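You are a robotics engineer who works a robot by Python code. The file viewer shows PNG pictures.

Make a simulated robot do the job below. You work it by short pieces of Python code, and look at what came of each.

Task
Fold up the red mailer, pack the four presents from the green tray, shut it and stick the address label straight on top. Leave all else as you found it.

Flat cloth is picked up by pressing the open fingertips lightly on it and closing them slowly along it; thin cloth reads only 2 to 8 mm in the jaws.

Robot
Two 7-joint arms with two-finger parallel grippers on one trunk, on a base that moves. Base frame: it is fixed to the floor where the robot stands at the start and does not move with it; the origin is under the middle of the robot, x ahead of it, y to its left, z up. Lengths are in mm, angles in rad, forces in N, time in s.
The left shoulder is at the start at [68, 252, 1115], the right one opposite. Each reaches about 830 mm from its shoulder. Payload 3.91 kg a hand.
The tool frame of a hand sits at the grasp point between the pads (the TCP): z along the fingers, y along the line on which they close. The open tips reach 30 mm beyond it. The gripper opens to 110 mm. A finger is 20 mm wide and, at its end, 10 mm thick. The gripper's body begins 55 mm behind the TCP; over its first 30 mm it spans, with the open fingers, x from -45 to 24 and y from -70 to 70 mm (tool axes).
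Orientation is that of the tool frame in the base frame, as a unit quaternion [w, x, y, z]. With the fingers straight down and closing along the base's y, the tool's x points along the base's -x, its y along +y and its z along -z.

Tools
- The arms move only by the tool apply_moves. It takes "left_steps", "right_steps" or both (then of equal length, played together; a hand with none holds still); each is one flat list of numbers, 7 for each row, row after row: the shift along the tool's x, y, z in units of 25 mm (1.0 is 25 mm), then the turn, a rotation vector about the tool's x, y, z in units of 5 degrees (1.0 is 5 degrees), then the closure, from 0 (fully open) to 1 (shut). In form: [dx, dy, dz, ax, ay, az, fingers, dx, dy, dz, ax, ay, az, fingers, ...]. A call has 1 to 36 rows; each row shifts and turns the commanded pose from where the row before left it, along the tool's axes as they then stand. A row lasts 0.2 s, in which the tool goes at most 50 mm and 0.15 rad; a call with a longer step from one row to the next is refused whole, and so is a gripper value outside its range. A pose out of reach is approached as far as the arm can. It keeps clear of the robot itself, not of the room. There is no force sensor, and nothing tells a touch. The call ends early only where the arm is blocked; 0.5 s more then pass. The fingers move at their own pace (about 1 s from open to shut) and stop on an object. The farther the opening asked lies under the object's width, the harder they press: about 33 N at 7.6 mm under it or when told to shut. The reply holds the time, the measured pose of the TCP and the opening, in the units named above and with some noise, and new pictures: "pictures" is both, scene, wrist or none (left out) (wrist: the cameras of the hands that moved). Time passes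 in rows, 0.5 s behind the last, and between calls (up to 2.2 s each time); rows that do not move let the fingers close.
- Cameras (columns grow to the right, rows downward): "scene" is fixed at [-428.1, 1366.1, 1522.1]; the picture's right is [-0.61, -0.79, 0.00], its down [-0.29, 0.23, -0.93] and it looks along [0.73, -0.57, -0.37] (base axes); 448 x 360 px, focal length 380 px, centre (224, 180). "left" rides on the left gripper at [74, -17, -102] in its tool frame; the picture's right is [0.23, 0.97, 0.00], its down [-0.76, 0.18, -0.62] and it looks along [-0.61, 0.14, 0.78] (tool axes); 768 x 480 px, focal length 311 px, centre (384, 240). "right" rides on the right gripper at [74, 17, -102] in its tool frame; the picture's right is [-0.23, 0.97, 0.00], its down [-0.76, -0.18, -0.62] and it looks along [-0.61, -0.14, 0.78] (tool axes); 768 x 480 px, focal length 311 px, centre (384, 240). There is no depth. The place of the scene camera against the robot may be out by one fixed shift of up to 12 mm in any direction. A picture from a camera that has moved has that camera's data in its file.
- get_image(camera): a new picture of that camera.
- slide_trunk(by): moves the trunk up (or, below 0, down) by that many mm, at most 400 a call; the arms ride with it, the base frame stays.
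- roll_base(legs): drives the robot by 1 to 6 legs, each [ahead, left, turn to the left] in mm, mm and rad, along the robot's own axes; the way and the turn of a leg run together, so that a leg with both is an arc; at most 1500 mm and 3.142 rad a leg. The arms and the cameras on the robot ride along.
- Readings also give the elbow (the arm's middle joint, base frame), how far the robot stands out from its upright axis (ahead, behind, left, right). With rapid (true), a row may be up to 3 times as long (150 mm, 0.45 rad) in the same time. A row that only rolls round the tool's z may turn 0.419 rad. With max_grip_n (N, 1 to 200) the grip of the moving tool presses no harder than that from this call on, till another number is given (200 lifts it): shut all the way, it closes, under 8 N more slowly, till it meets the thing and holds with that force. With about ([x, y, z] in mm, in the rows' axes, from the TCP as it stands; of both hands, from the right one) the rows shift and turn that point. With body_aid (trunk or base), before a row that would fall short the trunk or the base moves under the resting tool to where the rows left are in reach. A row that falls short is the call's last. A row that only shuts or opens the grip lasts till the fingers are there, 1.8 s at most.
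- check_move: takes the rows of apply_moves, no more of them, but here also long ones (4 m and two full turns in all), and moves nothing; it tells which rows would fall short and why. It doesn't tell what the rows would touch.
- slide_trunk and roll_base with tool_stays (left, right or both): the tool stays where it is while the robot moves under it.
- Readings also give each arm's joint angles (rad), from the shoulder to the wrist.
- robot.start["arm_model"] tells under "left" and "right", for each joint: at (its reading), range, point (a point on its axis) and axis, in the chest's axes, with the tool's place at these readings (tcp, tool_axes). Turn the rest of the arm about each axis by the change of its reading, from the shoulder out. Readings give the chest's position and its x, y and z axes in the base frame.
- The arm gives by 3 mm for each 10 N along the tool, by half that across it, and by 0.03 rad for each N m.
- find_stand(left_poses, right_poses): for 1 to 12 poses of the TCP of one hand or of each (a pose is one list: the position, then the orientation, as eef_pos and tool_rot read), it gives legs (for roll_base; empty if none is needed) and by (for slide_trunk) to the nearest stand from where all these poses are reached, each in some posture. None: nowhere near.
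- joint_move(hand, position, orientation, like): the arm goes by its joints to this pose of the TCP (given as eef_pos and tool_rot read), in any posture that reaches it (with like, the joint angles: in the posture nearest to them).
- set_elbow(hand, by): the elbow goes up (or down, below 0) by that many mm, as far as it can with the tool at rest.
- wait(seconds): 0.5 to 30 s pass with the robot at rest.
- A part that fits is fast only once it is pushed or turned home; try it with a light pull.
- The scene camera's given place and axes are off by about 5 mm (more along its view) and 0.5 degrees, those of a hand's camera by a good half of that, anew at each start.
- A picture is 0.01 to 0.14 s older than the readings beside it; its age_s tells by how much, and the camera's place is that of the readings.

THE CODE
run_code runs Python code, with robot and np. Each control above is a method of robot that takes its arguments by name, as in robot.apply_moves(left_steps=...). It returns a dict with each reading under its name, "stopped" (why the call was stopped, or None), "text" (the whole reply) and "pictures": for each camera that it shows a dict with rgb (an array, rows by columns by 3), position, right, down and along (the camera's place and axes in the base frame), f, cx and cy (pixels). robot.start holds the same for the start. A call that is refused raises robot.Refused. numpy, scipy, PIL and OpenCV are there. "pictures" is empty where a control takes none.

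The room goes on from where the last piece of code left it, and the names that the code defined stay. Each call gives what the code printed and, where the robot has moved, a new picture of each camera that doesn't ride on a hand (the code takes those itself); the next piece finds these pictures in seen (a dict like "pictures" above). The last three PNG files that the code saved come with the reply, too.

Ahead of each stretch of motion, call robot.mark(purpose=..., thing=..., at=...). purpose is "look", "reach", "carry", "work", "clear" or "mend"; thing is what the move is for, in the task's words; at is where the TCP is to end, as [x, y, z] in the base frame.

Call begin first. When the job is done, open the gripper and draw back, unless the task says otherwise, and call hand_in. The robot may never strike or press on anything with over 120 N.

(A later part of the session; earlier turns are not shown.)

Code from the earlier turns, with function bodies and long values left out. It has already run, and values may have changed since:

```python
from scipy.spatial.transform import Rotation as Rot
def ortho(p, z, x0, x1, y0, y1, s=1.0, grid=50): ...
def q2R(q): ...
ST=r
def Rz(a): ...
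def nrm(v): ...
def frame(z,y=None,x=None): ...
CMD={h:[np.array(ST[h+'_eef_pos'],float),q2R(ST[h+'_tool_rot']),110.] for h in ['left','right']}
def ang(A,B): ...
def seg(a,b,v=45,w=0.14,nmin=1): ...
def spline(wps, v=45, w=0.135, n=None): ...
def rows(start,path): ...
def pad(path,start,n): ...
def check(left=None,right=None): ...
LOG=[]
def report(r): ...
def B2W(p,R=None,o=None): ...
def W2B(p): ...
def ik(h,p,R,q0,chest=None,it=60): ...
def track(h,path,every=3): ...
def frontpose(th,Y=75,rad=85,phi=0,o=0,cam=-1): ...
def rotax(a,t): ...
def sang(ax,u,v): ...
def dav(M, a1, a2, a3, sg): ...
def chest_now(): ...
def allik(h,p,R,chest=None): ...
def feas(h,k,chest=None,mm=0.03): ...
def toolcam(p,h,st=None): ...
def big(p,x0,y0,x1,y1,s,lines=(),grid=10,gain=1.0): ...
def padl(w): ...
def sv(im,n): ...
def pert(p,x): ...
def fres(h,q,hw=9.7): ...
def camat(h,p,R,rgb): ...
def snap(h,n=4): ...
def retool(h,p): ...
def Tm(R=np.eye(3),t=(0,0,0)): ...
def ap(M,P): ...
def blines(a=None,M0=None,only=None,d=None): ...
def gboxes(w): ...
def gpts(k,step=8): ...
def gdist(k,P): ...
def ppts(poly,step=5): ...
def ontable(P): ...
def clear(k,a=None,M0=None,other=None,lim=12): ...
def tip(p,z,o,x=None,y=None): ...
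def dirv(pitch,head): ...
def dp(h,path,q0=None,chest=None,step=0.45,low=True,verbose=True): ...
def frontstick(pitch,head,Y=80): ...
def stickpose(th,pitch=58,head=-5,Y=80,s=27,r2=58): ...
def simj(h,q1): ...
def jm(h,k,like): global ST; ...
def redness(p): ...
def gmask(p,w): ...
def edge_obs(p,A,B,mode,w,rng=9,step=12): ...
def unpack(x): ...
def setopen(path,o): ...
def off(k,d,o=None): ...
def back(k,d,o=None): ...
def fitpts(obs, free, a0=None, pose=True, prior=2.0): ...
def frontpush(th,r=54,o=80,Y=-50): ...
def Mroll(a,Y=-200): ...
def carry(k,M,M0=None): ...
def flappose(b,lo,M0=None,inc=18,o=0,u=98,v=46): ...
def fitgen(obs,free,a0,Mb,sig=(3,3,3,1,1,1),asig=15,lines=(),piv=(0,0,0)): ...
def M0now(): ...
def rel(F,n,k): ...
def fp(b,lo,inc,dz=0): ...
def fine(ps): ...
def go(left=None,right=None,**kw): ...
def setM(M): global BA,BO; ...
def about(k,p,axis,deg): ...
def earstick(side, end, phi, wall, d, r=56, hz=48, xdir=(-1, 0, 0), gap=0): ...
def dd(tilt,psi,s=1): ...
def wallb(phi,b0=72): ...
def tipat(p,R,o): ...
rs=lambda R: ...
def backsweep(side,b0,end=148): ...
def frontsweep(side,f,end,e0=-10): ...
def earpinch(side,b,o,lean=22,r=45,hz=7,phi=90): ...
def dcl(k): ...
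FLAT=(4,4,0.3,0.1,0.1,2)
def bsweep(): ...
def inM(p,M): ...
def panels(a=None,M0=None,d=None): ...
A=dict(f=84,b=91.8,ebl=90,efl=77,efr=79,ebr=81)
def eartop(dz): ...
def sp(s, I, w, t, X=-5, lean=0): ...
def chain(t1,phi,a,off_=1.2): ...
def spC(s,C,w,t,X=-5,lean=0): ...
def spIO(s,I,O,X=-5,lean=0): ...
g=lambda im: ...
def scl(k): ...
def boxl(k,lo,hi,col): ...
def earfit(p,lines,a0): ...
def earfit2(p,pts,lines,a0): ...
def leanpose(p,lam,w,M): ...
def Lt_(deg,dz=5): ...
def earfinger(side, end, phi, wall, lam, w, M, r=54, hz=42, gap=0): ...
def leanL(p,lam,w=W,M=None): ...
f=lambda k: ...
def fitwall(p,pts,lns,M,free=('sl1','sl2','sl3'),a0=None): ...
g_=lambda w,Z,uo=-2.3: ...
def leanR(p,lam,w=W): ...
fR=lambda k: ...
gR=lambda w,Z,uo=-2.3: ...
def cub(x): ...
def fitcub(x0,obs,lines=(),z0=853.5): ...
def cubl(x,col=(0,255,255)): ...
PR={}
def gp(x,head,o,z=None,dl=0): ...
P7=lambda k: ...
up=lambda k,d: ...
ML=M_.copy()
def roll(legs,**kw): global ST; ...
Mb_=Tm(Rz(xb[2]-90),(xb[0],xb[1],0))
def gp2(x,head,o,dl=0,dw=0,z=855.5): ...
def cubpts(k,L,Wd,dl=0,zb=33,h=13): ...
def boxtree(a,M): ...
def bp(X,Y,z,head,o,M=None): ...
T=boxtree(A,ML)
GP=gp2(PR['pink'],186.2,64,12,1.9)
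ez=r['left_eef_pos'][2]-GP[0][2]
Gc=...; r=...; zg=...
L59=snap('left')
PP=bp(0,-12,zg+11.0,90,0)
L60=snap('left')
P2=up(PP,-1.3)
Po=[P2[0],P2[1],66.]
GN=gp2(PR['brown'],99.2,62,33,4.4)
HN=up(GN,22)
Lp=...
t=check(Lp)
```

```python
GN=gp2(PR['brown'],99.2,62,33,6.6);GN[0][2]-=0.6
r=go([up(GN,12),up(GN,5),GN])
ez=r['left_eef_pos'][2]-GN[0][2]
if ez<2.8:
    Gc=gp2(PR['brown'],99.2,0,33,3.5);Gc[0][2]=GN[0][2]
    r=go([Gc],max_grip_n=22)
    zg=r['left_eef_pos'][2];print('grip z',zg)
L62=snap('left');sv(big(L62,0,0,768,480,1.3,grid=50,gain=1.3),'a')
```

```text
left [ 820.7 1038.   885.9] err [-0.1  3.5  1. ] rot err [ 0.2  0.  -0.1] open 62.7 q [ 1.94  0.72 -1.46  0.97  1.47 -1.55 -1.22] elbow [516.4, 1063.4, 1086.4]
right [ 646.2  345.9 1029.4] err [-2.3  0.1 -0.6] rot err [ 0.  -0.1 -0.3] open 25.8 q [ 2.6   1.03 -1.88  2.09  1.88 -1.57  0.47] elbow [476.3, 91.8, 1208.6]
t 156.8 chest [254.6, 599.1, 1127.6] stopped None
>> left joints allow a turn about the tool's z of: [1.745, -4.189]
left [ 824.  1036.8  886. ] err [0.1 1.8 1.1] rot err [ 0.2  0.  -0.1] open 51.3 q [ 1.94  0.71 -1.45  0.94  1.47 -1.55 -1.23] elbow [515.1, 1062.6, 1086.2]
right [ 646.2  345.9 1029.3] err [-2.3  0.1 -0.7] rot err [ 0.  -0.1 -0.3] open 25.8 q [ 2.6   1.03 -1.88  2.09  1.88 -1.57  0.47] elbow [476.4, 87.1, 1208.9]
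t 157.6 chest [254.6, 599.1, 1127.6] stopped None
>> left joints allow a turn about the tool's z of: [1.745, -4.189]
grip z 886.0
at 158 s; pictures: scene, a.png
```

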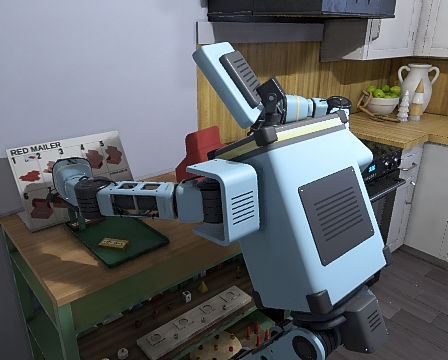

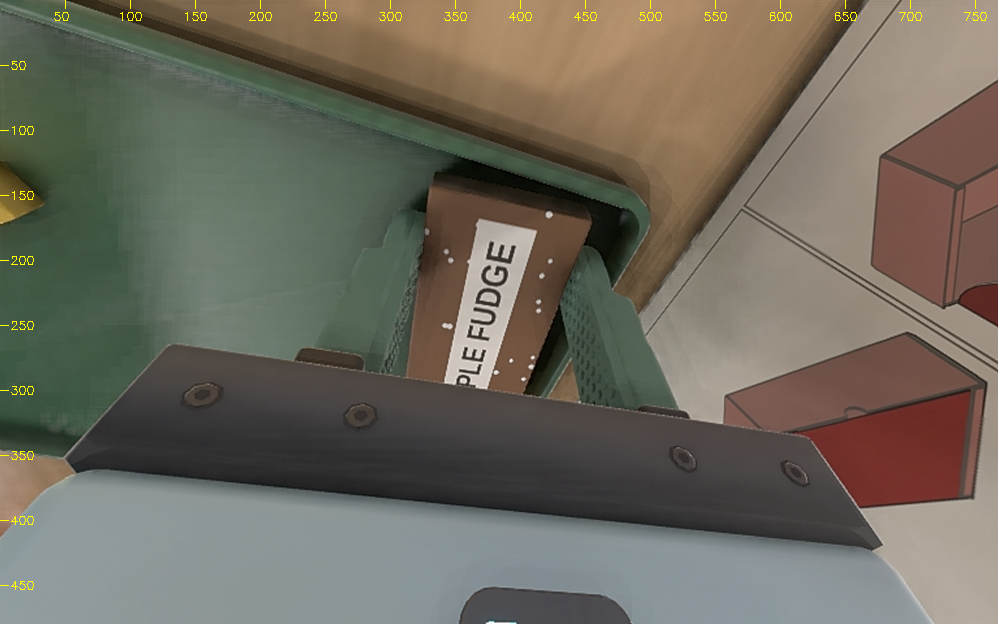

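```python
PN=bp(0,35,zg+21.3,90,0)
Lp=spline([Gc,[Gc[0]+np.array([-4,-2,35]),Gc[1],0.],[np.array([700,935,975.]),frame([0,0,-1],x=dirv(0,99)),0.],bp(3,275,995,86,0),bp(-3,130,1000,90,0),bp(0,35,985,90,0),up(PN,16)],v=47)+[up(PN,4),PN]
for k in Lp: print(k[0].round(),'present %.0f'%T.query(cubpts(k,121,52,dl=-35))[0].min(),clear([k[0],k[1],52],A,ML,other=CMD['right'],lim=22))
t=check(Lp)
if 'every row' in t:
    robot.mark(purpose='carry',thing='brown present (maple fudge)',at=[float(x) for x in PN[0]])
    go(Lp)
    L63=snap('left');sv(big(L63,0,0,768,480,1.3,lines=blines(A,ML,only=['base','f','b']),grid=50,gain=1.3),'a')
```

```text
[ 816. 1031.  928.] present 261 other 561
[ 786. 1007.  950.] present 221 other 531
[753. 981. 962.] present 180 other 500
[719. 952. 971.] present 142 other 469
[687. 923. 978.] present 109 other 440
[652. 897. 983.] present 86 other 415
[617. 870. 988.] present 66 other 393
[585. 839. 991.] present 59 other 369
[567. 799. 995.] present 66 other 334
[571. 755. 997.] present 40 other 290
[582. 712. 999.] present 35 other 245
[ 596.  670. 1000.] present 36 other 201
[608. 628. 999.] present 35 other 156
[622. 586. 994.] present 40 other 112
[630. 562. 968.] present 51 lid/BODY 21, other 87
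[630. 562. 923.] present 50 lid/BODY 17, other 87
[630. 562. 911.] present 49 lid/BODY 16, other 87
[630. 562. 907.] present 49 lid/BODY 16, other 87
every row is in reach
left [629.8 562.6 908.4] err [-0.1  0.2  1.1] rot err [ 0.1 -0.1  0.3] open 51.5 q [ 2.01  0.08 -1.57  1.68  1.51 -1.58  0.26] elbow [590.2, 868.6, 1099.7]
right [ 646.1  345.9 1029.4] err [-2.4  0.1 -0.6] rot err [ 0.  -0.1 -0.3] open 25.8 q [ 2.59  1.03 -1.88  2.09  1.87 -1.57  0.47] elbow [472.8, 86.9, 1210.9]
t 161.4 chest [253.8, 601.0, 1128.6] stopped None
>> left joints allow a turn about the tool's z of: [3.142, -2.793]
at 161 s; pictures: scene, a.png
```

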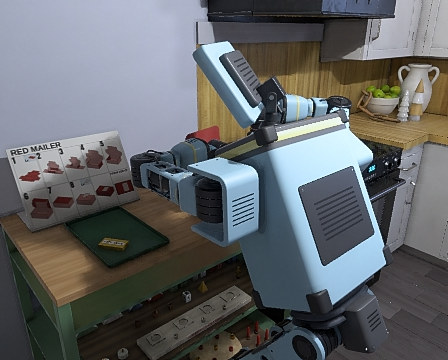

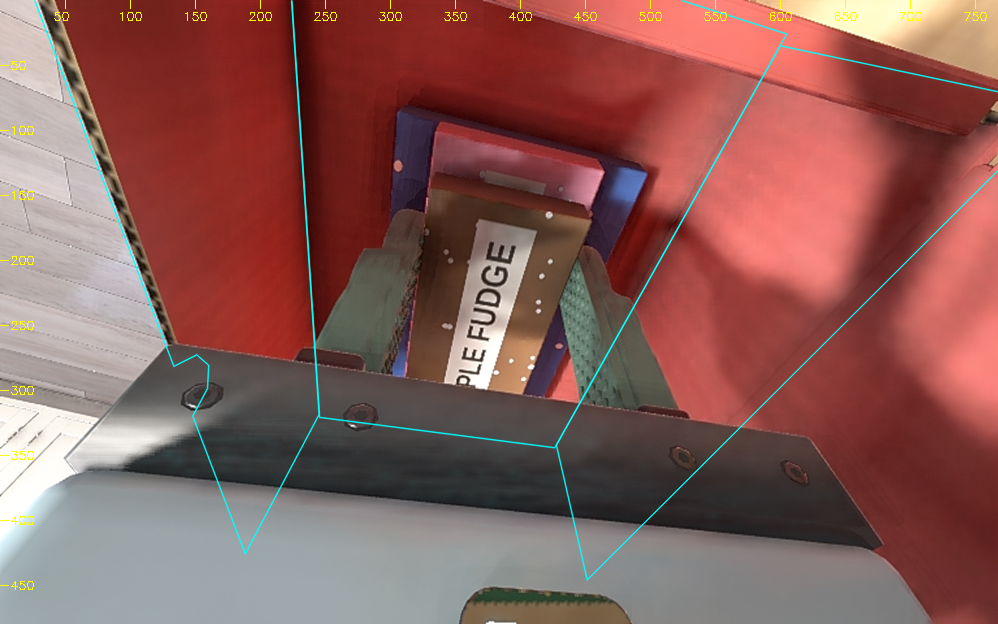

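```python
P2=up(PN,-0.5);Po=[P2[0],P2[1],62.]
GY=gp2(PR['yellow'],39.2,62,-1,0.5)
HY=up(GY,22)
Lp=spline([Po,up(Po,50),bp(-5,70,988,90,62),bp(-12,220,988,72,62),[np.array([600,905,950.]),frame([0,0,-1],x=dirv(0,55)),62.],HY],v=47)
for k in Lp: print(k[0].round(),round(k[2]),clear(k,A,ML,other=CMD['right'],lim=22))
t=check(Lp)
if 'every row' in t:
    robot.mark(purpose='clear',thing='brown present (maple fudge)',at=[float(x) for x in Lp[1][0]])
    go([Po])
    robot.mark(purpose='reach',thing='yellow present (gift tags)',at=[float(x) for x in GY[0]])
    go(Lp)
    L64=snap('left',6);sv(big(L64,0,0,768,480,1.3,lines=cubl(PR['yellow']),grid=50,gain=1.3),'a')
```

```text
[630. 562. 953.] 62 lid/BODY 20, other 87
[619. 587. 986.] 62 other 114
[600. 629. 988.] 62 other 160
[582. 671. 988.] 62 other 203
[569. 715. 988.] 62 other 243
[568. 758. 987.] 62 other 278
[573. 797. 982.] 62 other 309
[581. 835. 972.] 62 other 340
[591. 872. 961.] 62 other 373
[602. 911. 948.] 62 other 408
[615. 950. 930.] 62 other 446
[630. 987. 907.] 62 other 484
every row is in reach
left [629.1 563.2 907.3] err [-0.8  0.8  0.5] rot err [0.2 0.  0.3] open 62.6 q [ 2.    0.08 -1.57  1.68  1.51 -1.57  0.26] elbow [590.2, 866.0, 1099.3]
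right [ 646.1  345.9 1029.3] err [-2.4  0.1 -0.7] rot err [ 0.  -0.1 -0.3] open 25.8 q [ 2.59  1.03 -1.88  2.09  1.87 -1.57  0.47] elbow [472.8, 86.9, 1210.9]
t 162.1 chest [253.9, 601.0, 1128.5] stopped None
>> left joints allow a turn about the tool's z of: [3.142, -2.793]
left [629.4 990.  907.6] err [-0.4  3.1  0.1] rot err [ 0.1  0.4 -0.2] open 62.6 q [ 1.88  1.24 -1.4   2.    1.51 -1.59 -1.76] elbow [375.2, 1166.8, 1093.9]
right [ 646.1  345.6 1029.3] err [-2.4 -0.2 -0.7] rot err [ 0.  -0.1 -0.3] open 25.8 q [ 2.6   1.03 -1.88  2.08  1.88 -1.57  0.47] elbow [477.3, 87.5, 1209.3]
t 165.1 chest [254.5, 599.6, 1126.0] stopped None
>> left joints allow a turn about the tool's z of: [1.222, -4.712]
at 165 s; pictures: scene, a.png
```

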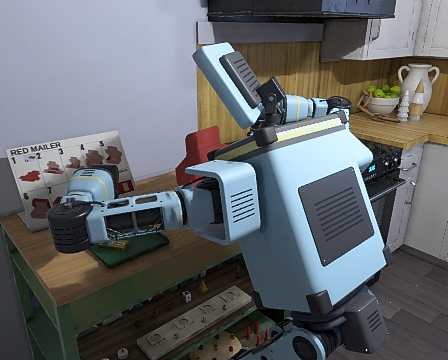

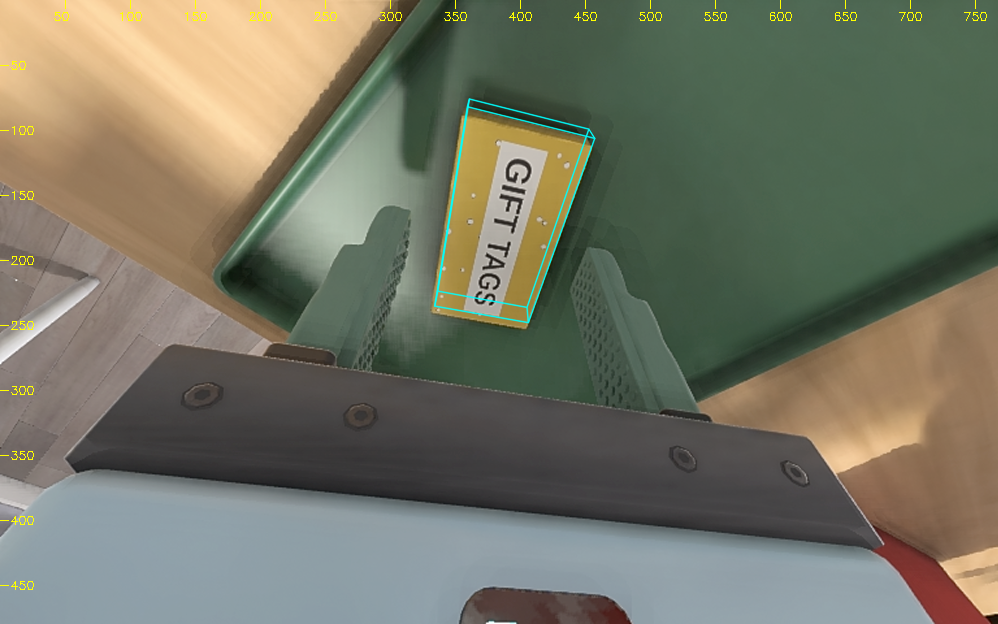

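```python
GY=gp2(PR['yellow'],39.2,62,-3.5,-1.5)
go([GY])
Gc=[GY[0],GY[1],0.]
r=go([Gc],max_grip_n=18);zg=r['left_eef_pos'][2]
if 38<r['left_opening']<48:
    PY=bp(0,0,zg+32.5,90,0)
    Lp=spline([Gc,up(Gc,35),[np.array([600,905,965.]),frame([0,0,-1],x=dirv(0,55)),0.],bp(-12,220,995,72,0),bp(-5,70,998,90,0),bp(0,0,978,90,0),up(PY,16)],v=47)+[up(PY,4),PY]
    for k in Lp: print(k[0].round(),'present %.0f'%T.query(cubpts(k,84,44))[0].min(),clear([k[0],k[1],44],A,ML,other=CMD['right'],lim=20))
    t=check(Lp)
    if 'every row' in t:
        robot.mark(purpose='carry',thing='yellow present (gift tags)',at=[float(x) for x in PY[0]])
        go(Lp)
L65=snap('left');sv(big(L65,0,0,768,480,1.3,lines=blines(A,ML,only=['base','f','b']),grid=50,gain=1.3),'a')
```

```text
left [630.4 986.9 886.3] err [1.3 3.1 0.8] rot err [ 0.1  0.3 -0.2] open 62.6 q [ 1.84  1.23 -1.42  2.    1.48 -1.55 -1.75] elbow [381.3, 1160.3, 1086.4]
right [ 646.3  346.  1029.3] err [-2.2  0.2 -0.7] rot err [ 0.  -0.1 -0.3] open 25.8 q [ 2.6   1.03 -1.88  2.08  1.88 -1.57  0.47] elbow [477.3, 87.5, 1209.3]
t 165.8 chest [254.7, 599.8, 1126.0] stopped None
>> left joints allow a turn about the tool's z of: [1.222, -4.712]
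left [630.4 986.8 886.4] err [1.3 3.  0.9] rot err [ 0.1  0.3 -0.2] open 43.8 q [ 1.84  1.23 -1.42  2.    1.48 -1.55 -1.75] elbow [381.3, 1160.3, 1086.4]
right [ 646.2  345.9 1029.3] err [-2.3  0.1 -0.7] rot err [ 0.  -0.1 -0.3] open 25.8 q [ 2.6   1.03 -1.88  2.08  1.88 -1.57  0.47] elbow [477.3, 87.5, 1209.3]
t 167.0 chest [254.6, 599.8, 1126.0] stopped None
>> left joints allow a turn about the tool's z of: [1.222, -4.712]
[628. 981. 928.] present 240 other 476
[614. 946. 951.] present 202 other 440
[600. 904. 965.] present 165 other 400
[589. 866. 976.] present 135 other 366
[579. 827. 984.] present 111 other 333
[571. 788. 991.] present 97 other 301
[567. 748. 994.] present 72 other 269
[572. 703. 996.] present 39 other 232
[588. 658. 997.] present 33 other 190
[607. 615. 998.] present 34 other 145
[624. 572. 996.] present 40 other 98
[639. 530. 981.] present 63 other 54
[640. 529. 935.] present 58 lid/BODY 18, other 52
[640. 529. 923.] present 57 lid/BODY 17, other 52
[640. 529. 919.] present 57 lid/BODY 17, other 52
every row is in reach
left [640.3 529.9 924.2] err [0.7 1.1 5.3] rot err [ 0.1 -0.1  0. ] open 43.8 q [ 2.05 -0.02 -1.56  1.54  1.55 -1.58  0.22] elbow [589.8, 834.4, 1109.8]
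right [ 646.8  345.9 1029.6] err [-1.7  0.1 -0.4] rot err [-0.1 -0.1 -0.3] open 25.8 q [ 2.6   1.03 -1.88  2.09  1.88 -1.57  0.47] elbow [477.3, 87.5, 1209.3]
t 170.2 chest [254.0, 600.0, 1126.5] stopped None
>> left joints allow a turn about the tool's z of: [3.142, -2.793]
at 170 s; pictures: scene, a.png
```

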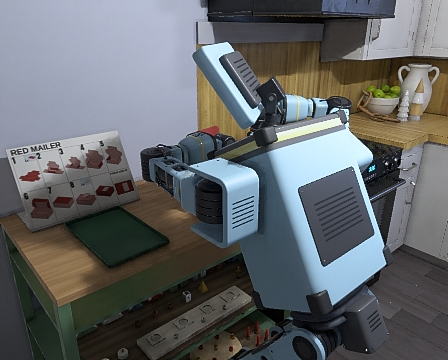

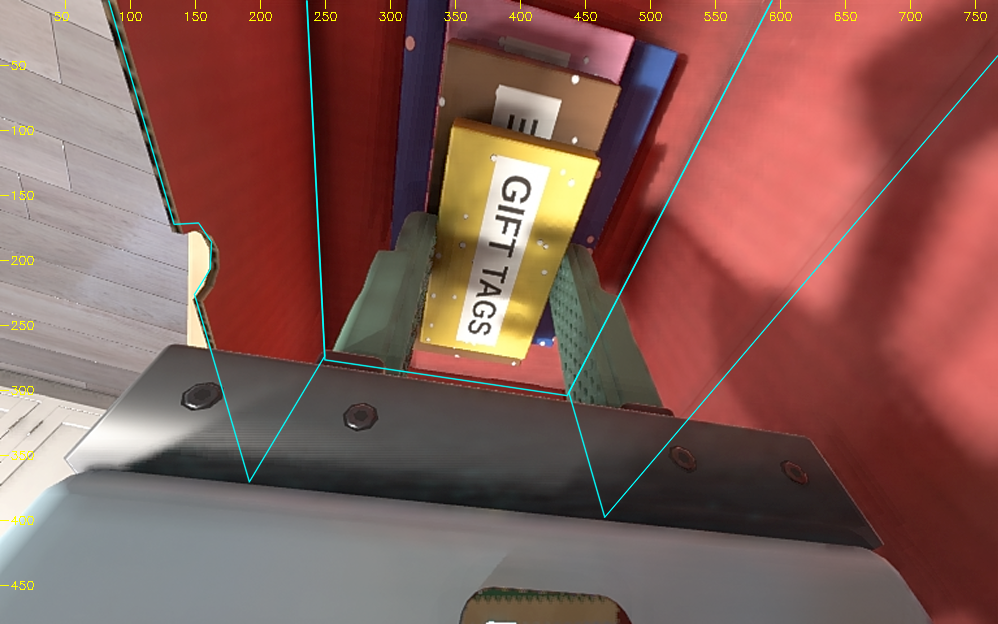

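```python
MB=ML.copy()
def fpinch(side,b,gam,phi,o,eps=8,x=98,d=52,M=None):
    # gam: the lid's angle over the horizontal (towards the front)
    s=1 if side=='l' else -1
    _,F=panels({'b':b,'lid':180-b-gam,'d'+side:phi},MB if M is None else M);E=F['d'+side];e=np.radians(eps)
    R=E[:3,:3]@frame([-np.cos(e),-s*np.sin(e),0],x=[0,s,0])
    return [ap(E,[x,s*d,0])-30*R[:,2],R,o]
def st(gam,phi,b=85.5,tuck=0): return dict(A,b=b,lid=180-b-gam,dl=phi,dr=phi,tuck=tuck)
KEY=[(96,0),(95,30),(93,60),(88,92),(65,92),(43,92)]
for gam,phi in KEY:
    kl,kr=fpinch('l',85.5,gam,phi,2.4),fpinch('r',85.5,gam,phi,2.4)
    print(gam,phi,kl[0].round(),kr[0].round(),clear(kl,st(gam,phi),MB,other=kr,lim=15))
pl=[back(fpinch('l',85.5,96,0,30),45)]+[fpinch('l',85.5,g_,p_,0) for g_,p_ in KEY];pr=[back(fpinch('r',85.5,96,0,30),45)]+[fpinch('r',85.5,g_,p_,0) for g_,p_ in KEY]
print(robot.find_stand(left_poses=[P7(k) for k in pl],right_poses=[P7(k) for k in pr])['text'])
print(ST['robot x, y, heading'],ST['chest position'])
```

```text
96 0 [ 687.  712. 1057.] [ 777.  398. 1057.] dl/fing 1, other 253
95 30 [ 660.  696. 1060.] [ 746.  397. 1059.] dl/fing 1, other 177
93 60 [ 641.  670. 1060.] [ 716.  410. 1060.] dl/fing 1, other 112
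88 92 [ 632.  635. 1056.] [ 690.  434. 1055.] dl/fing 1, other 68
65 92 [ 589.  623. 1022.] [ 647.  421. 1022.] dl/fing 1, other 68
43 92 [563. 616. 976.] [622. 414. 976.] dl/fing 1, other 68
legs: []
by: 100.0
[208.2, 596.5, 0.055] [254.0, 600.0, 1126.5]
at 170 s; pictures: scene
```

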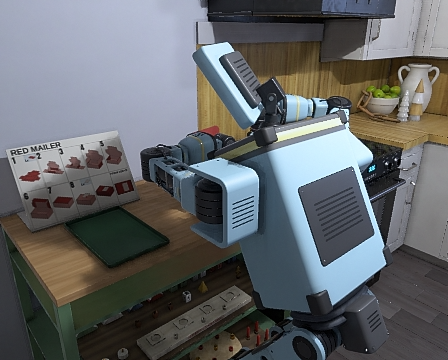

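```python
BAn=float(np.degrees(np.arctan2(MB[1,0],MB[0,0])));print(BAn,MB[:3,3])
Cn,cn=chest_now();hd=np.degrees(ST['robot x, y, heading'][2])
def stand(Xs,Ys,dh,dz):
    p=ap(MB,[Xs,Ys,0]);return Rz(BAn+dh-hd)@Cn,np.array([p[0],p[1],cn[2]+dz])
def tipM(p,z,o,x,M=None):
    M=MB if M is None else M
    R=M[:3,:3]@frame(z,x=x);return [ap(M,p)-30*R[:,2],R,o]
def flappath(side,eps=8,gend=45,n=1):
    ks=[(96,0),(95.5,15),(95,30),(94,45),(93,60),(91,76),(88,92),(78,92),(67,92),(56,92),(gend,92)]
    return [back(fpinch(side,85.5,96,0,30,eps),50)]+[fpinch(side,85.5,g_,p_,0,eps) for g_,p_ in ks]
def marg(h,path,ch):
    import io,contextlib
    with contextlib.redirect_stdout(io.StringIO()) as f: r=dp(h,path,None,ch,step=0.7)
    if r is None: return f.getvalue().strip()[len(h):]
    return 'j%s m%.2f@%d'%(f.getvalue().split()[2],r[:,7].min(),r[:,7].argmin())
for dz in (0,100):
  for Xs in (-440,-470,-500):
    for eps in (8,18):
        ch=stand(Xs,0,0,dz);print(dz,Xs,eps,'|',marg('left',flappath('l',eps),ch),'|',marg('right',flappath('r',eps),ch))
```

```text
16.090339425165197 [639.62720499 528.75887636 851.36077719]
0 -440 8 | j0 m0.04@11 | j0 m0.04@11
0 -440 18 | j0 m0.01@11 | j0 m0.01@11
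0 -470 8 | j0 m0.13@11 | j0 m0.13@11
0 -470 18 | j0 m0.09@11 | j0 m0.09@11
0 -500 8 | j0 m0.21@0 | j0 m0.21@0
0 -500 18 | j0 m0.18@11 | j0 m0.18@11
100 -440 8 | j0 m0.13@11 | j0 m0.13@11
100 -440 18 | j0 m0.13@10 | j0 m0.13@10
100 -470 8 | j0 m0.22@11 | j0 m0.21@11
100 -470 18 | j0 m0.21@11 | j0 m0.21@11
100 -500 8 | j0 m0.30@11 | j0 m0.30@11
100 -500 18 | j0 m0.29@11 | j0 m0.29@11
at 170 s; pictures: none, as the robot has not moved
```

```python
def crease(gam,b=85.5):
    h=np.array([76.2+78.8*np.cos(np.radians(b)),78.8*np.sin(np.radians(b))]);return h+150*np.array([-np.cos(np.radians(gam)),np.sin(np.radians(gam))])
def tuckpt(gam,tau,r):
    a=np.radians(gam-tau);return crease(gam)+r*np.array([-np.cos(a),np.sin(a)])+1.2*np.array([np.sin(a),np.cos(a)])
def lidpt(gam,r):
    a=np.radians(gam);return crease(gam)-r*np.array([-np.cos(a),np.sin(a)])+1.2*np.array([np.sin(a),np.cos(a)])
def fr_(F,w,lam,Y=0,M=None):
    # F: the front finger's pad tip corner (X,Z); lam: wrist leaning to the front
    l=np.radians(lam);c=np.array(F)+w/2*np.array([np.cos(l),np.sin(l)])
    return tipM([c[0],Y,c[1]],[np.sin(l),0,-np.cos(l)],w,[0,1,0],M)
def strad(gam,tau,r1,r2,Y=0,M=None):
    F,B=tuckpt(gam,tau,r1),lidpt(gam,r2);d=B-F;return fr_(F,float(np.hypot(*d)),float(np.degrees(np.arctan2(d[1],d[0]))),Y,M)
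tp=[fr_(tuckpt(47,0,45)+[0,20],50,0,-40),fr_(tuckpt(44,25,45),50,0,-40),fr_(tuckpt(40,55,45),50,8,-40),strad(33,85,45,25,-40),strad(27,98,45,25,-40),strad(20,93,42,25,-40),fr_((-85,84),45,5,-40)]
for k in tp: print(ap(np.linalg.inv(MB),k[0]).round(),round(k[2]),np.degrees(np.arccos(-k[1][2,2])).round())
BS=tipM([93,-78,45],[0,np.sin(np.radians(45)),-np.cos(np.radians(45))],0,[-1,0,0])
def labpick(s,p=5): 
    R=frame(dirv(p,1.5),x=[0,s,0]);return [np.array([872,260,922.])-30*R[:,2],R,20]
def labplace(s,p=12): return tipM([-26,0,100],dirv(p,0),0,[0,s,0])
for dz,Xs in ((0,-500),(100,-500),(100,-520)):
    ch=stand(Xs,0,0,dz);print(dz,Xs,'flap',marg('left',flappath('l'),ch),'tuck',marg('left',spline(tp),ch),'backstop',marg('right',[BS],ch))
    for s in (1,-1): print('   label cam',s,marg('right',spline([back(labpick(s),50),labpick(s),up(labpick(s),60),up(labplace(s),50),labplace(s),back(labplace(s),45)]),ch))
```

```text
[-25. -40. 272.] 50 0.0
[-43. -40. 229.] 50 0.0
[-56. -40. 198.] 50 8.0
[-59. -40. 164.] 55 24.0
[-67. -40. 144.] 50 39.0
[-73. -40. 129.] 49 41.0
[-65. -40. 116.] 45 5.0
0 -500 flap j0 m0.21@0 tuck j0 m0.39@0 backstop j0 m0.81@0
   label cam 1 j0 m0.29@12
   label cam -1 j0 m0.29@12
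100 -500 flap j0 m0.30@11 tuck j0 m0.42@0 backstop j0 m0.81@0
   label cam 1 j0 m0.41@10
   label cam -1 j0 m0.46@12
100 -520 flap j0 m0.31@0 tuck j0 m0.42@0 backstop j0 m0.70@0
   label cam 1 j0 m0.42@10
   label cam -1 j0 m0.50@12
at 170 s; pictures: none, as the robot has not moved
```

```python
P2=up(CMD['left'],4.2);Po=[P2[0],P2[1],56.]
Lp=[P2,Po]
Lq=spline([Po,up(Po,45),bp(-4,40,1010,90,40),bp(-8,120,1060,90,34)],v=47)
for k in Lq: print(k[0].round(),clear(k,A,ML,other=CMD['right'],lim=20))
robot.mark(purpose='clear',thing='yellow present (gift tags)',at=[float(x) for x in Lq[-1][0]])
go(Lp[:1]);go(Lp[1:]);go(Lq)
L66=snap('left',6);sv(big(L66,0,0,768,480,1.6,lines=blines(A,ML),grid=50,gain=1.3),'a')
```

```text
[640. 529. 963.] other 52
[632. 547. 995.] other 72
[ 621.  577. 1019.] other 104
[ 610.  608. 1042.] other 137
[ 599.  642. 1060.] other 172
left [640.1 529.8 924.4] err [0.5 1.  1.3] rot err [ 0.1 -0.1  0. ] open 43.7 q [ 2.05 -0.02 -1.56  1.55  1.55 -1.58  0.22] elbow [589.8, 834.4, 1109.8]
right [ 647.3  345.  1029.3] err [-1.2 -0.8 -0.7] rot err [ 0.  -0.1 -0.3] open 25.8 q [ 2.6   1.03 -1.88  2.09  1.88 -1.57  0.47] elbow [477.3, 87.5, 1209.3]
t 170.6 chest [254.5, 599.8, 1126.3] stopped None
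>> left joints allow a turn about the tool's z of: [3.142, -2.793]
left [639.3 529.7 922.4] err [-0.3  0.9 -0.7] rot err [ 0.1 -0.1  0. ] open 55.8 q [ 2.05 -0.02 -1.57  1.55  1.55 -1.58  0.22] elbow [589.3, 832.0, 1110.6]
right [ 647.3  347.  1028.7] err [-1.2  1.2 -1.3] rot err [ 0.  -0.1 -0.3] open 25.8 q [ 2.6   1.03 -1.88  2.08  1.88 -1.57  0.47] elbow [477.3, 87.5, 1209.3]
t 171.4 chest [254.4, 599.8, 1126.3] stopped None
>> left joints allow a turn about the tool's z of: [3.142, -2.793]
left [ 597.7  641.  1062.2] err [-1.  -0.8  2.2] rot err [ 0.2  0.  -0.1] open 36.4 q [ 2.31  0.31 -1.4   1.9   1.87 -1.73  0.28] elbow [570.6, 943.3, 1199.0]
right [ 647.6  344.3 1028.7] err [-0.9 -1.5 -1.3] rot err [ 0.  -0.1 -0.3] open 25.8 q [ 2.61  1.03 -1.87  2.08  1.88 -1.58  0.47] elbow [476.1, 85.7, 1208.2]
t 172.9 chest [256.6, 598.4, 1123.2] stopped None
>> left joints allow a turn about the tool's z of: [3.316, -2.967]
at 173 s; pictures: scene, a.png
```

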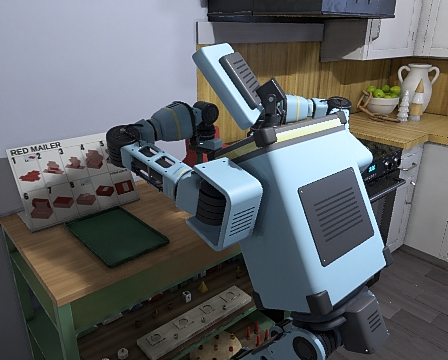

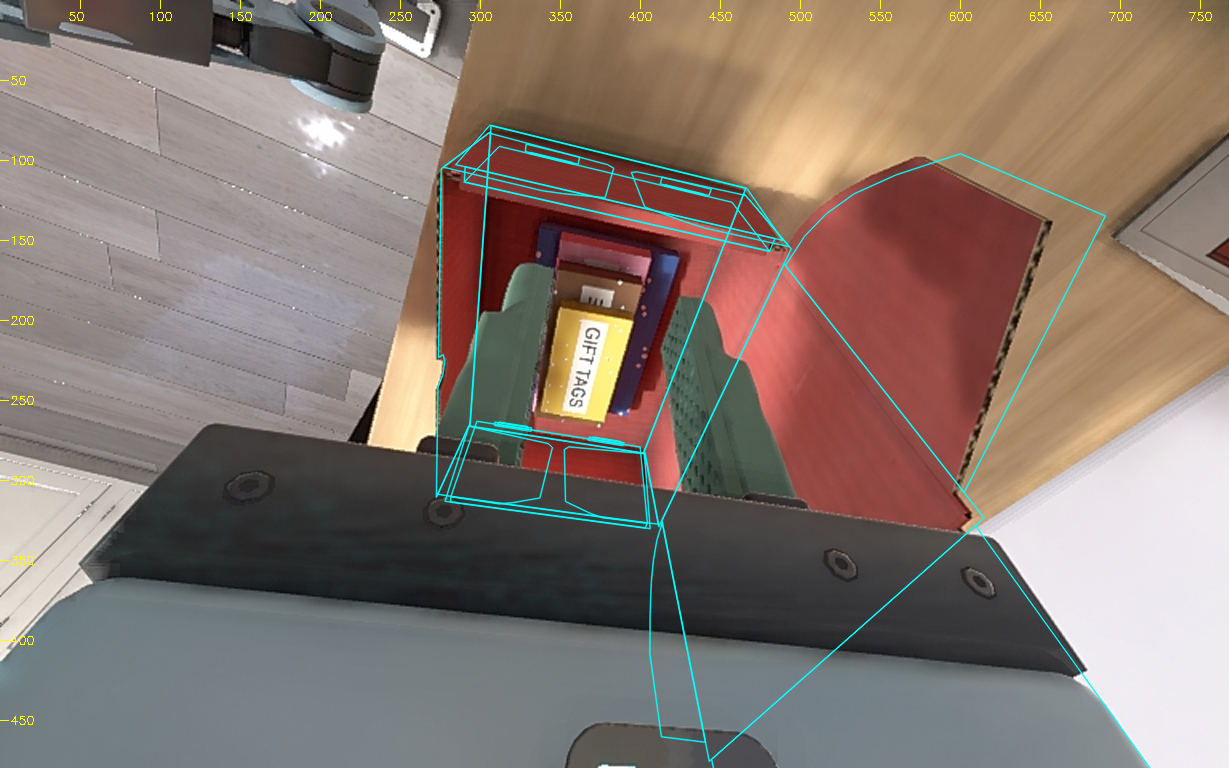

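```python
obs=[(L66,'dl',(67,70.5),(574,98)),(L66,'dl',(119,71),(655,138)),(L66,'dl',(141.5,0),(598,307)),(L66,'lid',(150,107),(607,321)),(L66,'lid',(0,107),(490,165)),(L66,'f',(-79.1,115),(274,107)),(L66,'base',(-76.2,118.2),(306,79)),(L66,'base',(76.2,118.2),(466,118)),(L66,'b',(78.8,115),(494,156))]
ln=[(L66,'f',(-79.1,-100),(-79.1,100),(274,280))]
a_,M_=fitgen(obs,['b','f','lid','dl'],dict(A,dl=8),ML,sig=FLAT,lines=ln)
A.update({k:float(a_[k]) for k in ('b','f','lid','dl')});ML=M_.copy();MB=ML.copy()
x0,y0,h0=ST['robot x, y, heading'];c0=np.array(ST['chest position'][:2]);offc=Rz(-np.degrees(h0))[:2,:2]@(c0-[x0,y0])
h1=np.arctan2(MB[1,0],MB[0,0]);c1=ap(MB,[-500,0,0])[:2];b1=c1-Rz(np.degrees(h1))[:2,:2]@offc
w=h1-h0;dv=Rz(-np.degrees(h0+w/2))[:2,:2]@(b1-[x0,y0])/np.sinc(w/2/np.pi)
print(offc,b1,h1,dv,w)
before={h:(np.array(ST[h+'_eef_pos']),q2R(ST[h+'_tool_rot']) if 'q2R' in globals() else None) for h in CMD};print('q2R' in globals())
```

```text
pose [-0.6 -1.2 -0.2  0.   0.   0. ] {'b': 84.3, 'f': 84.9, 'lid': 1.6, 'dl': 10.2} res [ 0.5 -3.  -0.3 -4.7 -1.1  1.7  2.   3.7 -0.3  1.1  0.7 -0.1  0.2  0.8
 -1.   0.6  0.1  0.9  1.3]
[48.436758   -0.66368235] [112.24835549 375.92409419] 0.2811174713770687 [-131.75906101 -201.74951185] 0.22611747137706872
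True
at 173 s; pictures: none, as the robot has not moved
```

```python
def roll(legs,**kw):
    global ST
    p0={h:np.array(ST[h+'_eef_pos']) for h in CMD};R0=np.array(ST['chest axes']).T;hh0=ST['robot x, y, heading'][2]
    r=robot.roll_base(legs=legs,**kw);ST={**ST,**r};LOG.append(r['text'])
    dh=r['robot x, y, heading'][2]-hh0;R=Rz(np.degrees(dh))
    t=np.mean([np.array(r[h+'_eef_pos'])-R@p0[h] for h in CMD],0);t[2]=0
    for h in CMD: CMD[h]=[R@CMD[h][0]+t,R@CMD[h][1],CMD[h][2]]
    print('base',r['robot x, y, heading'],'dh',dh);report(r);return r
robot.mark(purpose='reach',thing='red mailer: lid flaps',at=[float(x) for x in fpinch('l',84.5,94,10,30)[0]])
r=roll([[float(dv[0]),float(dv[1]),float(w)]])
print(ap(np.linalg.inv(MB),ST['chest position']).round())
L67=snap('left',6);R67=snap('right',6)
sv(big(L67,0,0,768,480,1.3,lines=blines(A,ML),grid=50,gain=1.3),'a');sv(big(R67,0,0,768,480,1.3,lines=blines(A,ML),grid=50,gain=1.3),'b')
```

```text
base [107.6, 380.7, 0.3] dh 0.245
left [ 480.7  518.3 1060.8] err [ 0.7 -1.7  0.8] rot err [ 0.2  0.  -0.4] open 33.7 q [ 2.31  0.31 -1.4   1.9   1.86 -1.73  0.28] elbow [384.4, 804.0, 1195.8]
right [ 598.1  243.8 1030. ] err [-2.  -1.1  0. ] rot err [ 0.  -0.1 -0.5] open 25.8 q [ 2.61  1.03 -1.87  2.08  1.88 -1.58  0.47] elbow [491.9, -46.6, 1206.9]
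t 175.3 chest [156.9, 396.8, 1124.9] stopped None
[-500.    9.  273.]
at 175 s; pictures: scene, a.png, b.png
```

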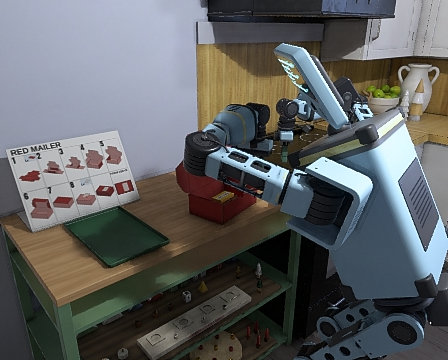

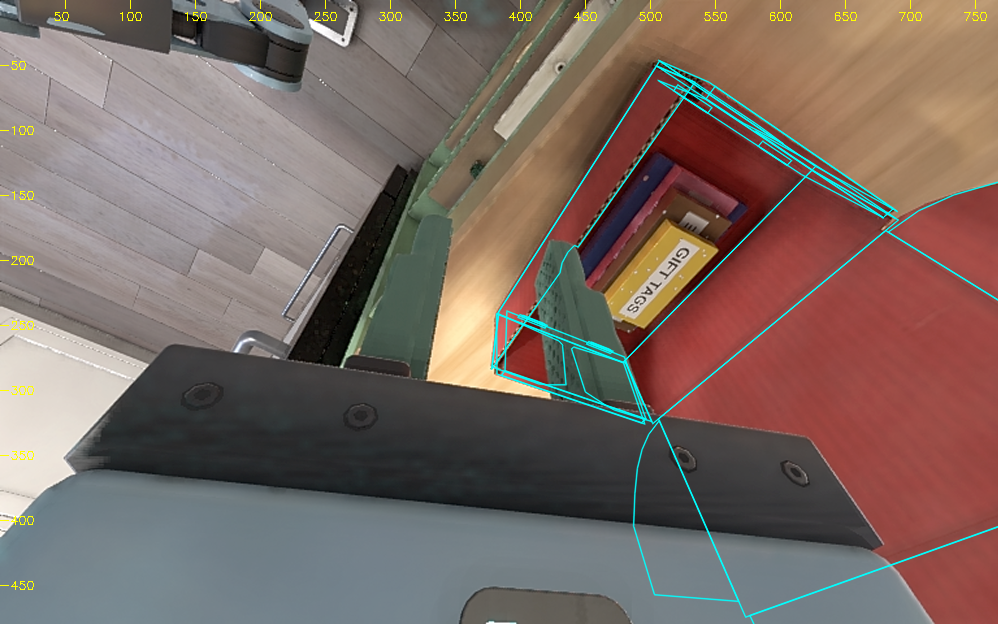

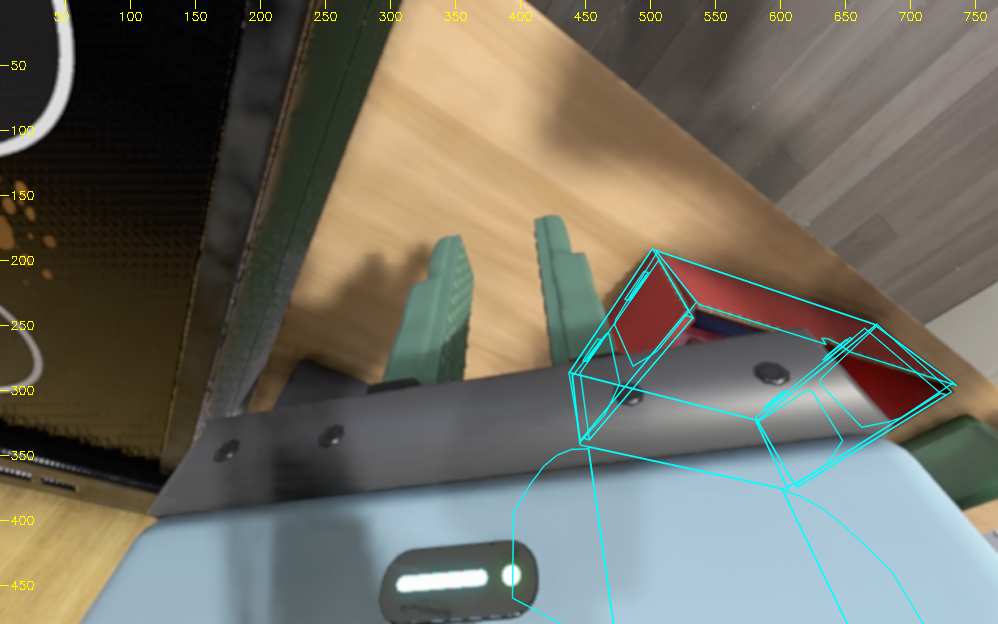

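```python
for h in CMD: CMD[h][1]=CMD[h][1]@Rz(-0.25)
G0=180-A['b']-A['lid']
preL=back(fpinch('l',A['b'],G0,10,32),42);preR=back(fpinch('r',A['b'],G0,1,32),42)
def via(k,dx,dy,dz=0): return [k[0]+MB[:3,:3]@np.array([dx,dy,dz]),k[1],k[2]]
Lp=spline([CMD['left'],via(preL,-90,-8,8),via(preL,-30,4,6),preL],v=45)
Rp=spline([CMD['right'],via(preR,-50,-35,4),preR],v=40)
for p_ in (Lp,Rp):
    for k in p_: k[2]=CMD['left'][2] if p_ is Lp else 32.
n=max(len(Lp),len(Rp))
for i in range(n):
    kl=Lp[min(i,len(Lp)-1)];kr=Rp[min(i,len(Rp)-1)]
    print(i,kl[0].round(),clear(kl,A,ML,lim=25),'|',kr[0].round(),clear(kr,A,ML,lim=25))
def fp(side,phi0): 
    ks=[(G0,phi0),(G0-.5,20),(93,35),(92,50),(91,64),(89.5,78),(87,92),(80,92),(73,92),(66,92),(59,92),(52,92),(45,92)]
    return [fpinch(side,85,g_,p_,0) for g_,p_ in ks]
t=check(Lp+fp('l',10),pad(Rp,None,len(Lp))+fp('r',1))
if 'every row' in t:
    robot.mark(purpose='reach',thing='red mailer: lid flaps',at=[float(x) for x in preL[0]])
    go(Lp,Rp)
    L68=snap('left',6);R68=snap('right',6)
    sv(big(L68,0,0,768,480,1.6,lines=blines(A,ML),grid=50,gain=1.3),'a');sv(big(R68,0,0,768,480,1.6,lines=blines(A,ML),grid=50,gain=1.3),'b')
```

```text
0 [ 493.  557. 1075.]  | [ 615.  247. 1048.] 
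1 [ 512.  593. 1089.]  | [ 631.  254. 1064.] 
2 [ 536.  626. 1099.]  | [ 649.  266. 1077.] 
3 [ 565.  657. 1106.]  | [ 668.  280. 1087.] 
4 [ 597.  684. 1108.]  | [ 688.  296. 1095.] 
5 [ 634.  704. 1106.] dl/fing 25 | [ 709.  315. 1099.] 
6 [ 675.  712. 1099.] dl/fing 22 | [ 730.  335. 1102.] 
7 [ 675.  712. 1099.] dl/fing 22 | [ 754.  360. 1101.] dr/fing 23
8 [ 675.  712. 1099.] dl/fing 22 | [ 778.  391. 1098.] dr/fing 21
every row is in reach
left [ 680.1  709.9 1103.4] err [ 4.9 -2.3  4. ] rot err [ 0.1  0.1 -0.8] open 33.7 q [ 2.32  0.24 -1.44  0.77  1.76 -1.85 -0.82] elbow [392.4, 783.4, 1199.4]
right [ 780.6  386.7 1098.7] err [ 2.6 -4.4  0.6] rot err [ 0.1 -0.  -0.6] open 31.9 q [ 2.39  0.33 -1.68  0.8   1.96 -1.77 -1.01] elbow [564.6, 173.7, 1213.7]
t 178.4 chest [157.7, 396.8, 1123.9] stopped None
>> left joints allow a turn about the tool's z of: [2.094, -3.84]
>> right joints allow a turn about the tool's z of: [4.189, -1.92]
at 178 s; pictures: scene, a.png, b.png
```

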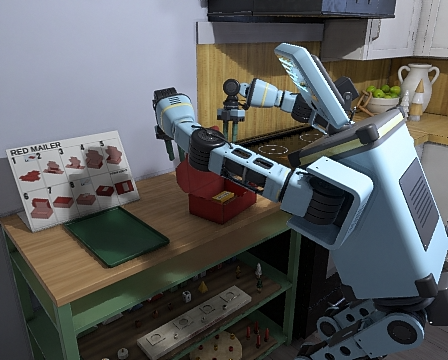

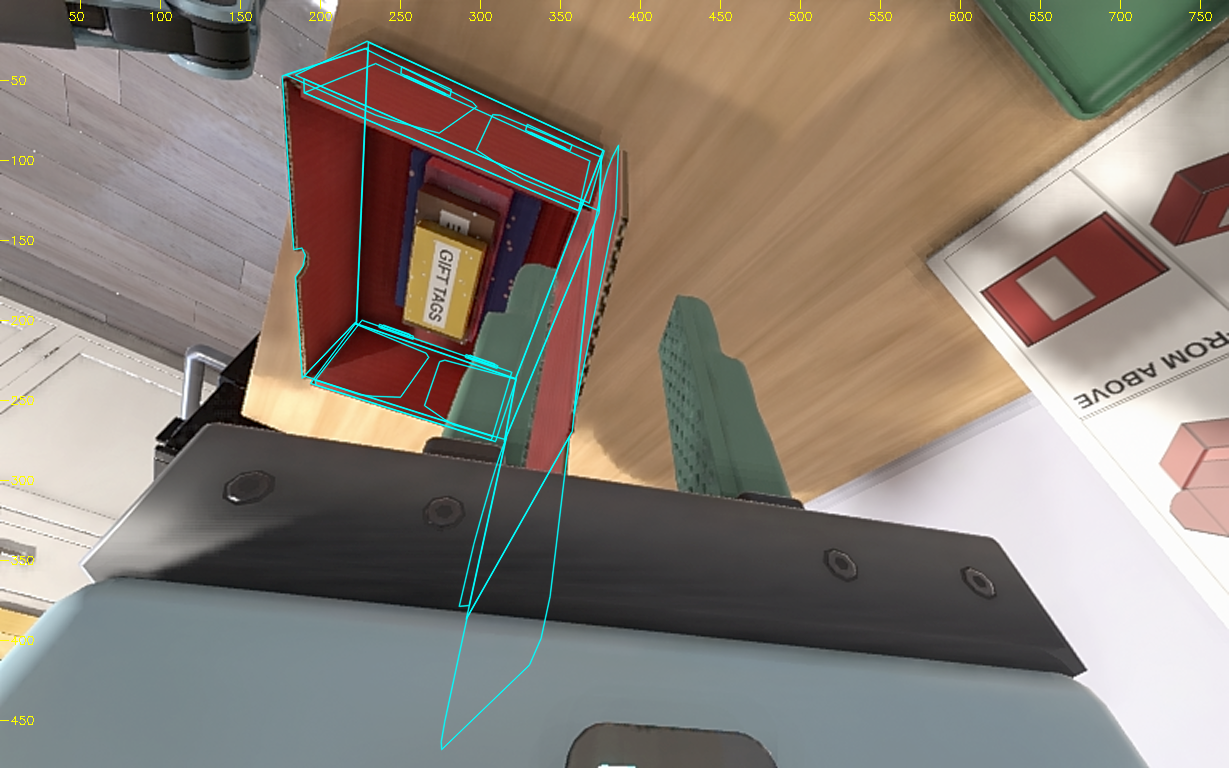

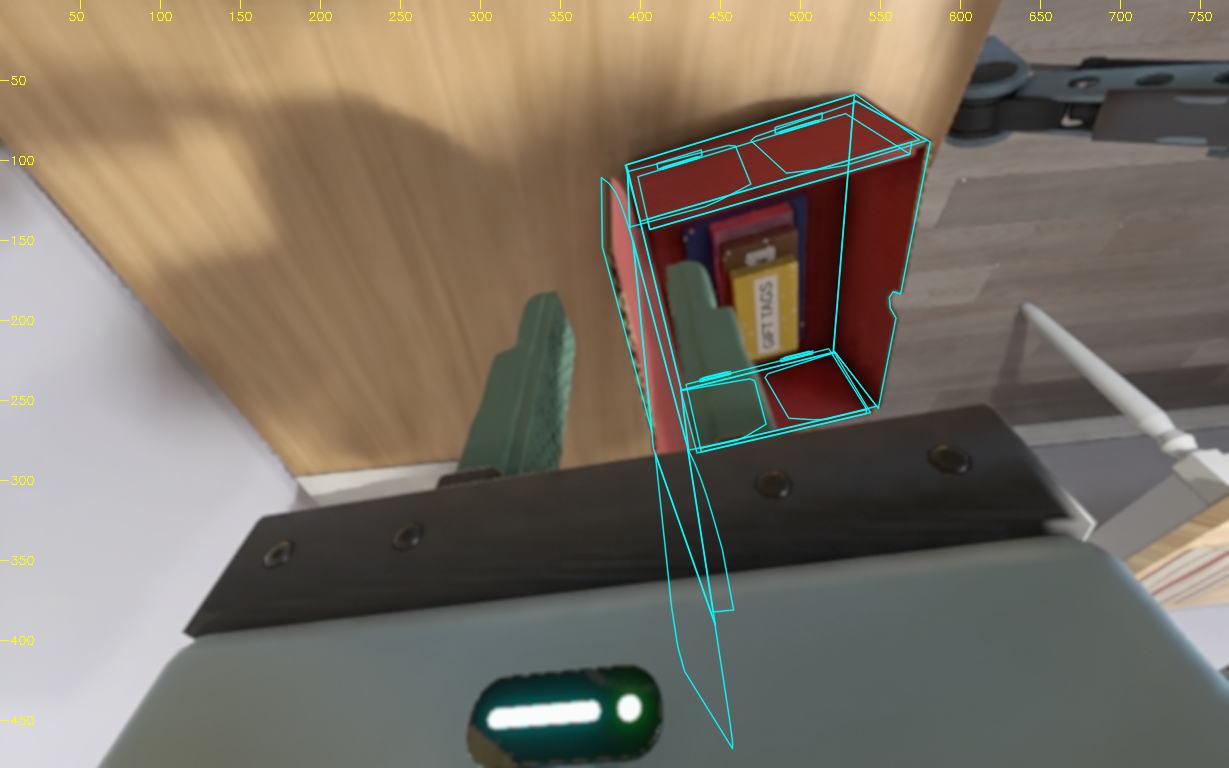

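```python
for h,p in (('left',L68),('right',R68)):
    print(h,p['tcp'].round(1),ST[h+'_eef_pos'],np.degrees(Rot.from_matrix(CMD[h][1].T@p['R']).as_rotvec()).round(2),np.degrees(Rot.from_matrix(CMD[h][1].T@q2R(ST[h+'_tool_rot'])).as_rotvec()).round(2))
sv(np.hstack([big(L68,330,70,430,300,4.5,grid=10,gain=1.5),big(R68,350,70,450,300,4.5,grid=10,gain=1.5)]),'a')
sv(big(L68,560,60,768,300,4.5,grid=20,gain=1.2),'b')
```

```text
left [ 680.4  709.  1104.9] [680.1, 709.9, 1103.4] [0.12 0.33 0.71] [0.16 0.25 0.73]
right [ 777.8  385.9 1099.3] [780.6, 386.7, 1098.7] [ 0.14 -0.11  0.69] [ 0.13 -0.13  0.54]
at 178 s; pictures: a.png, b.png
```

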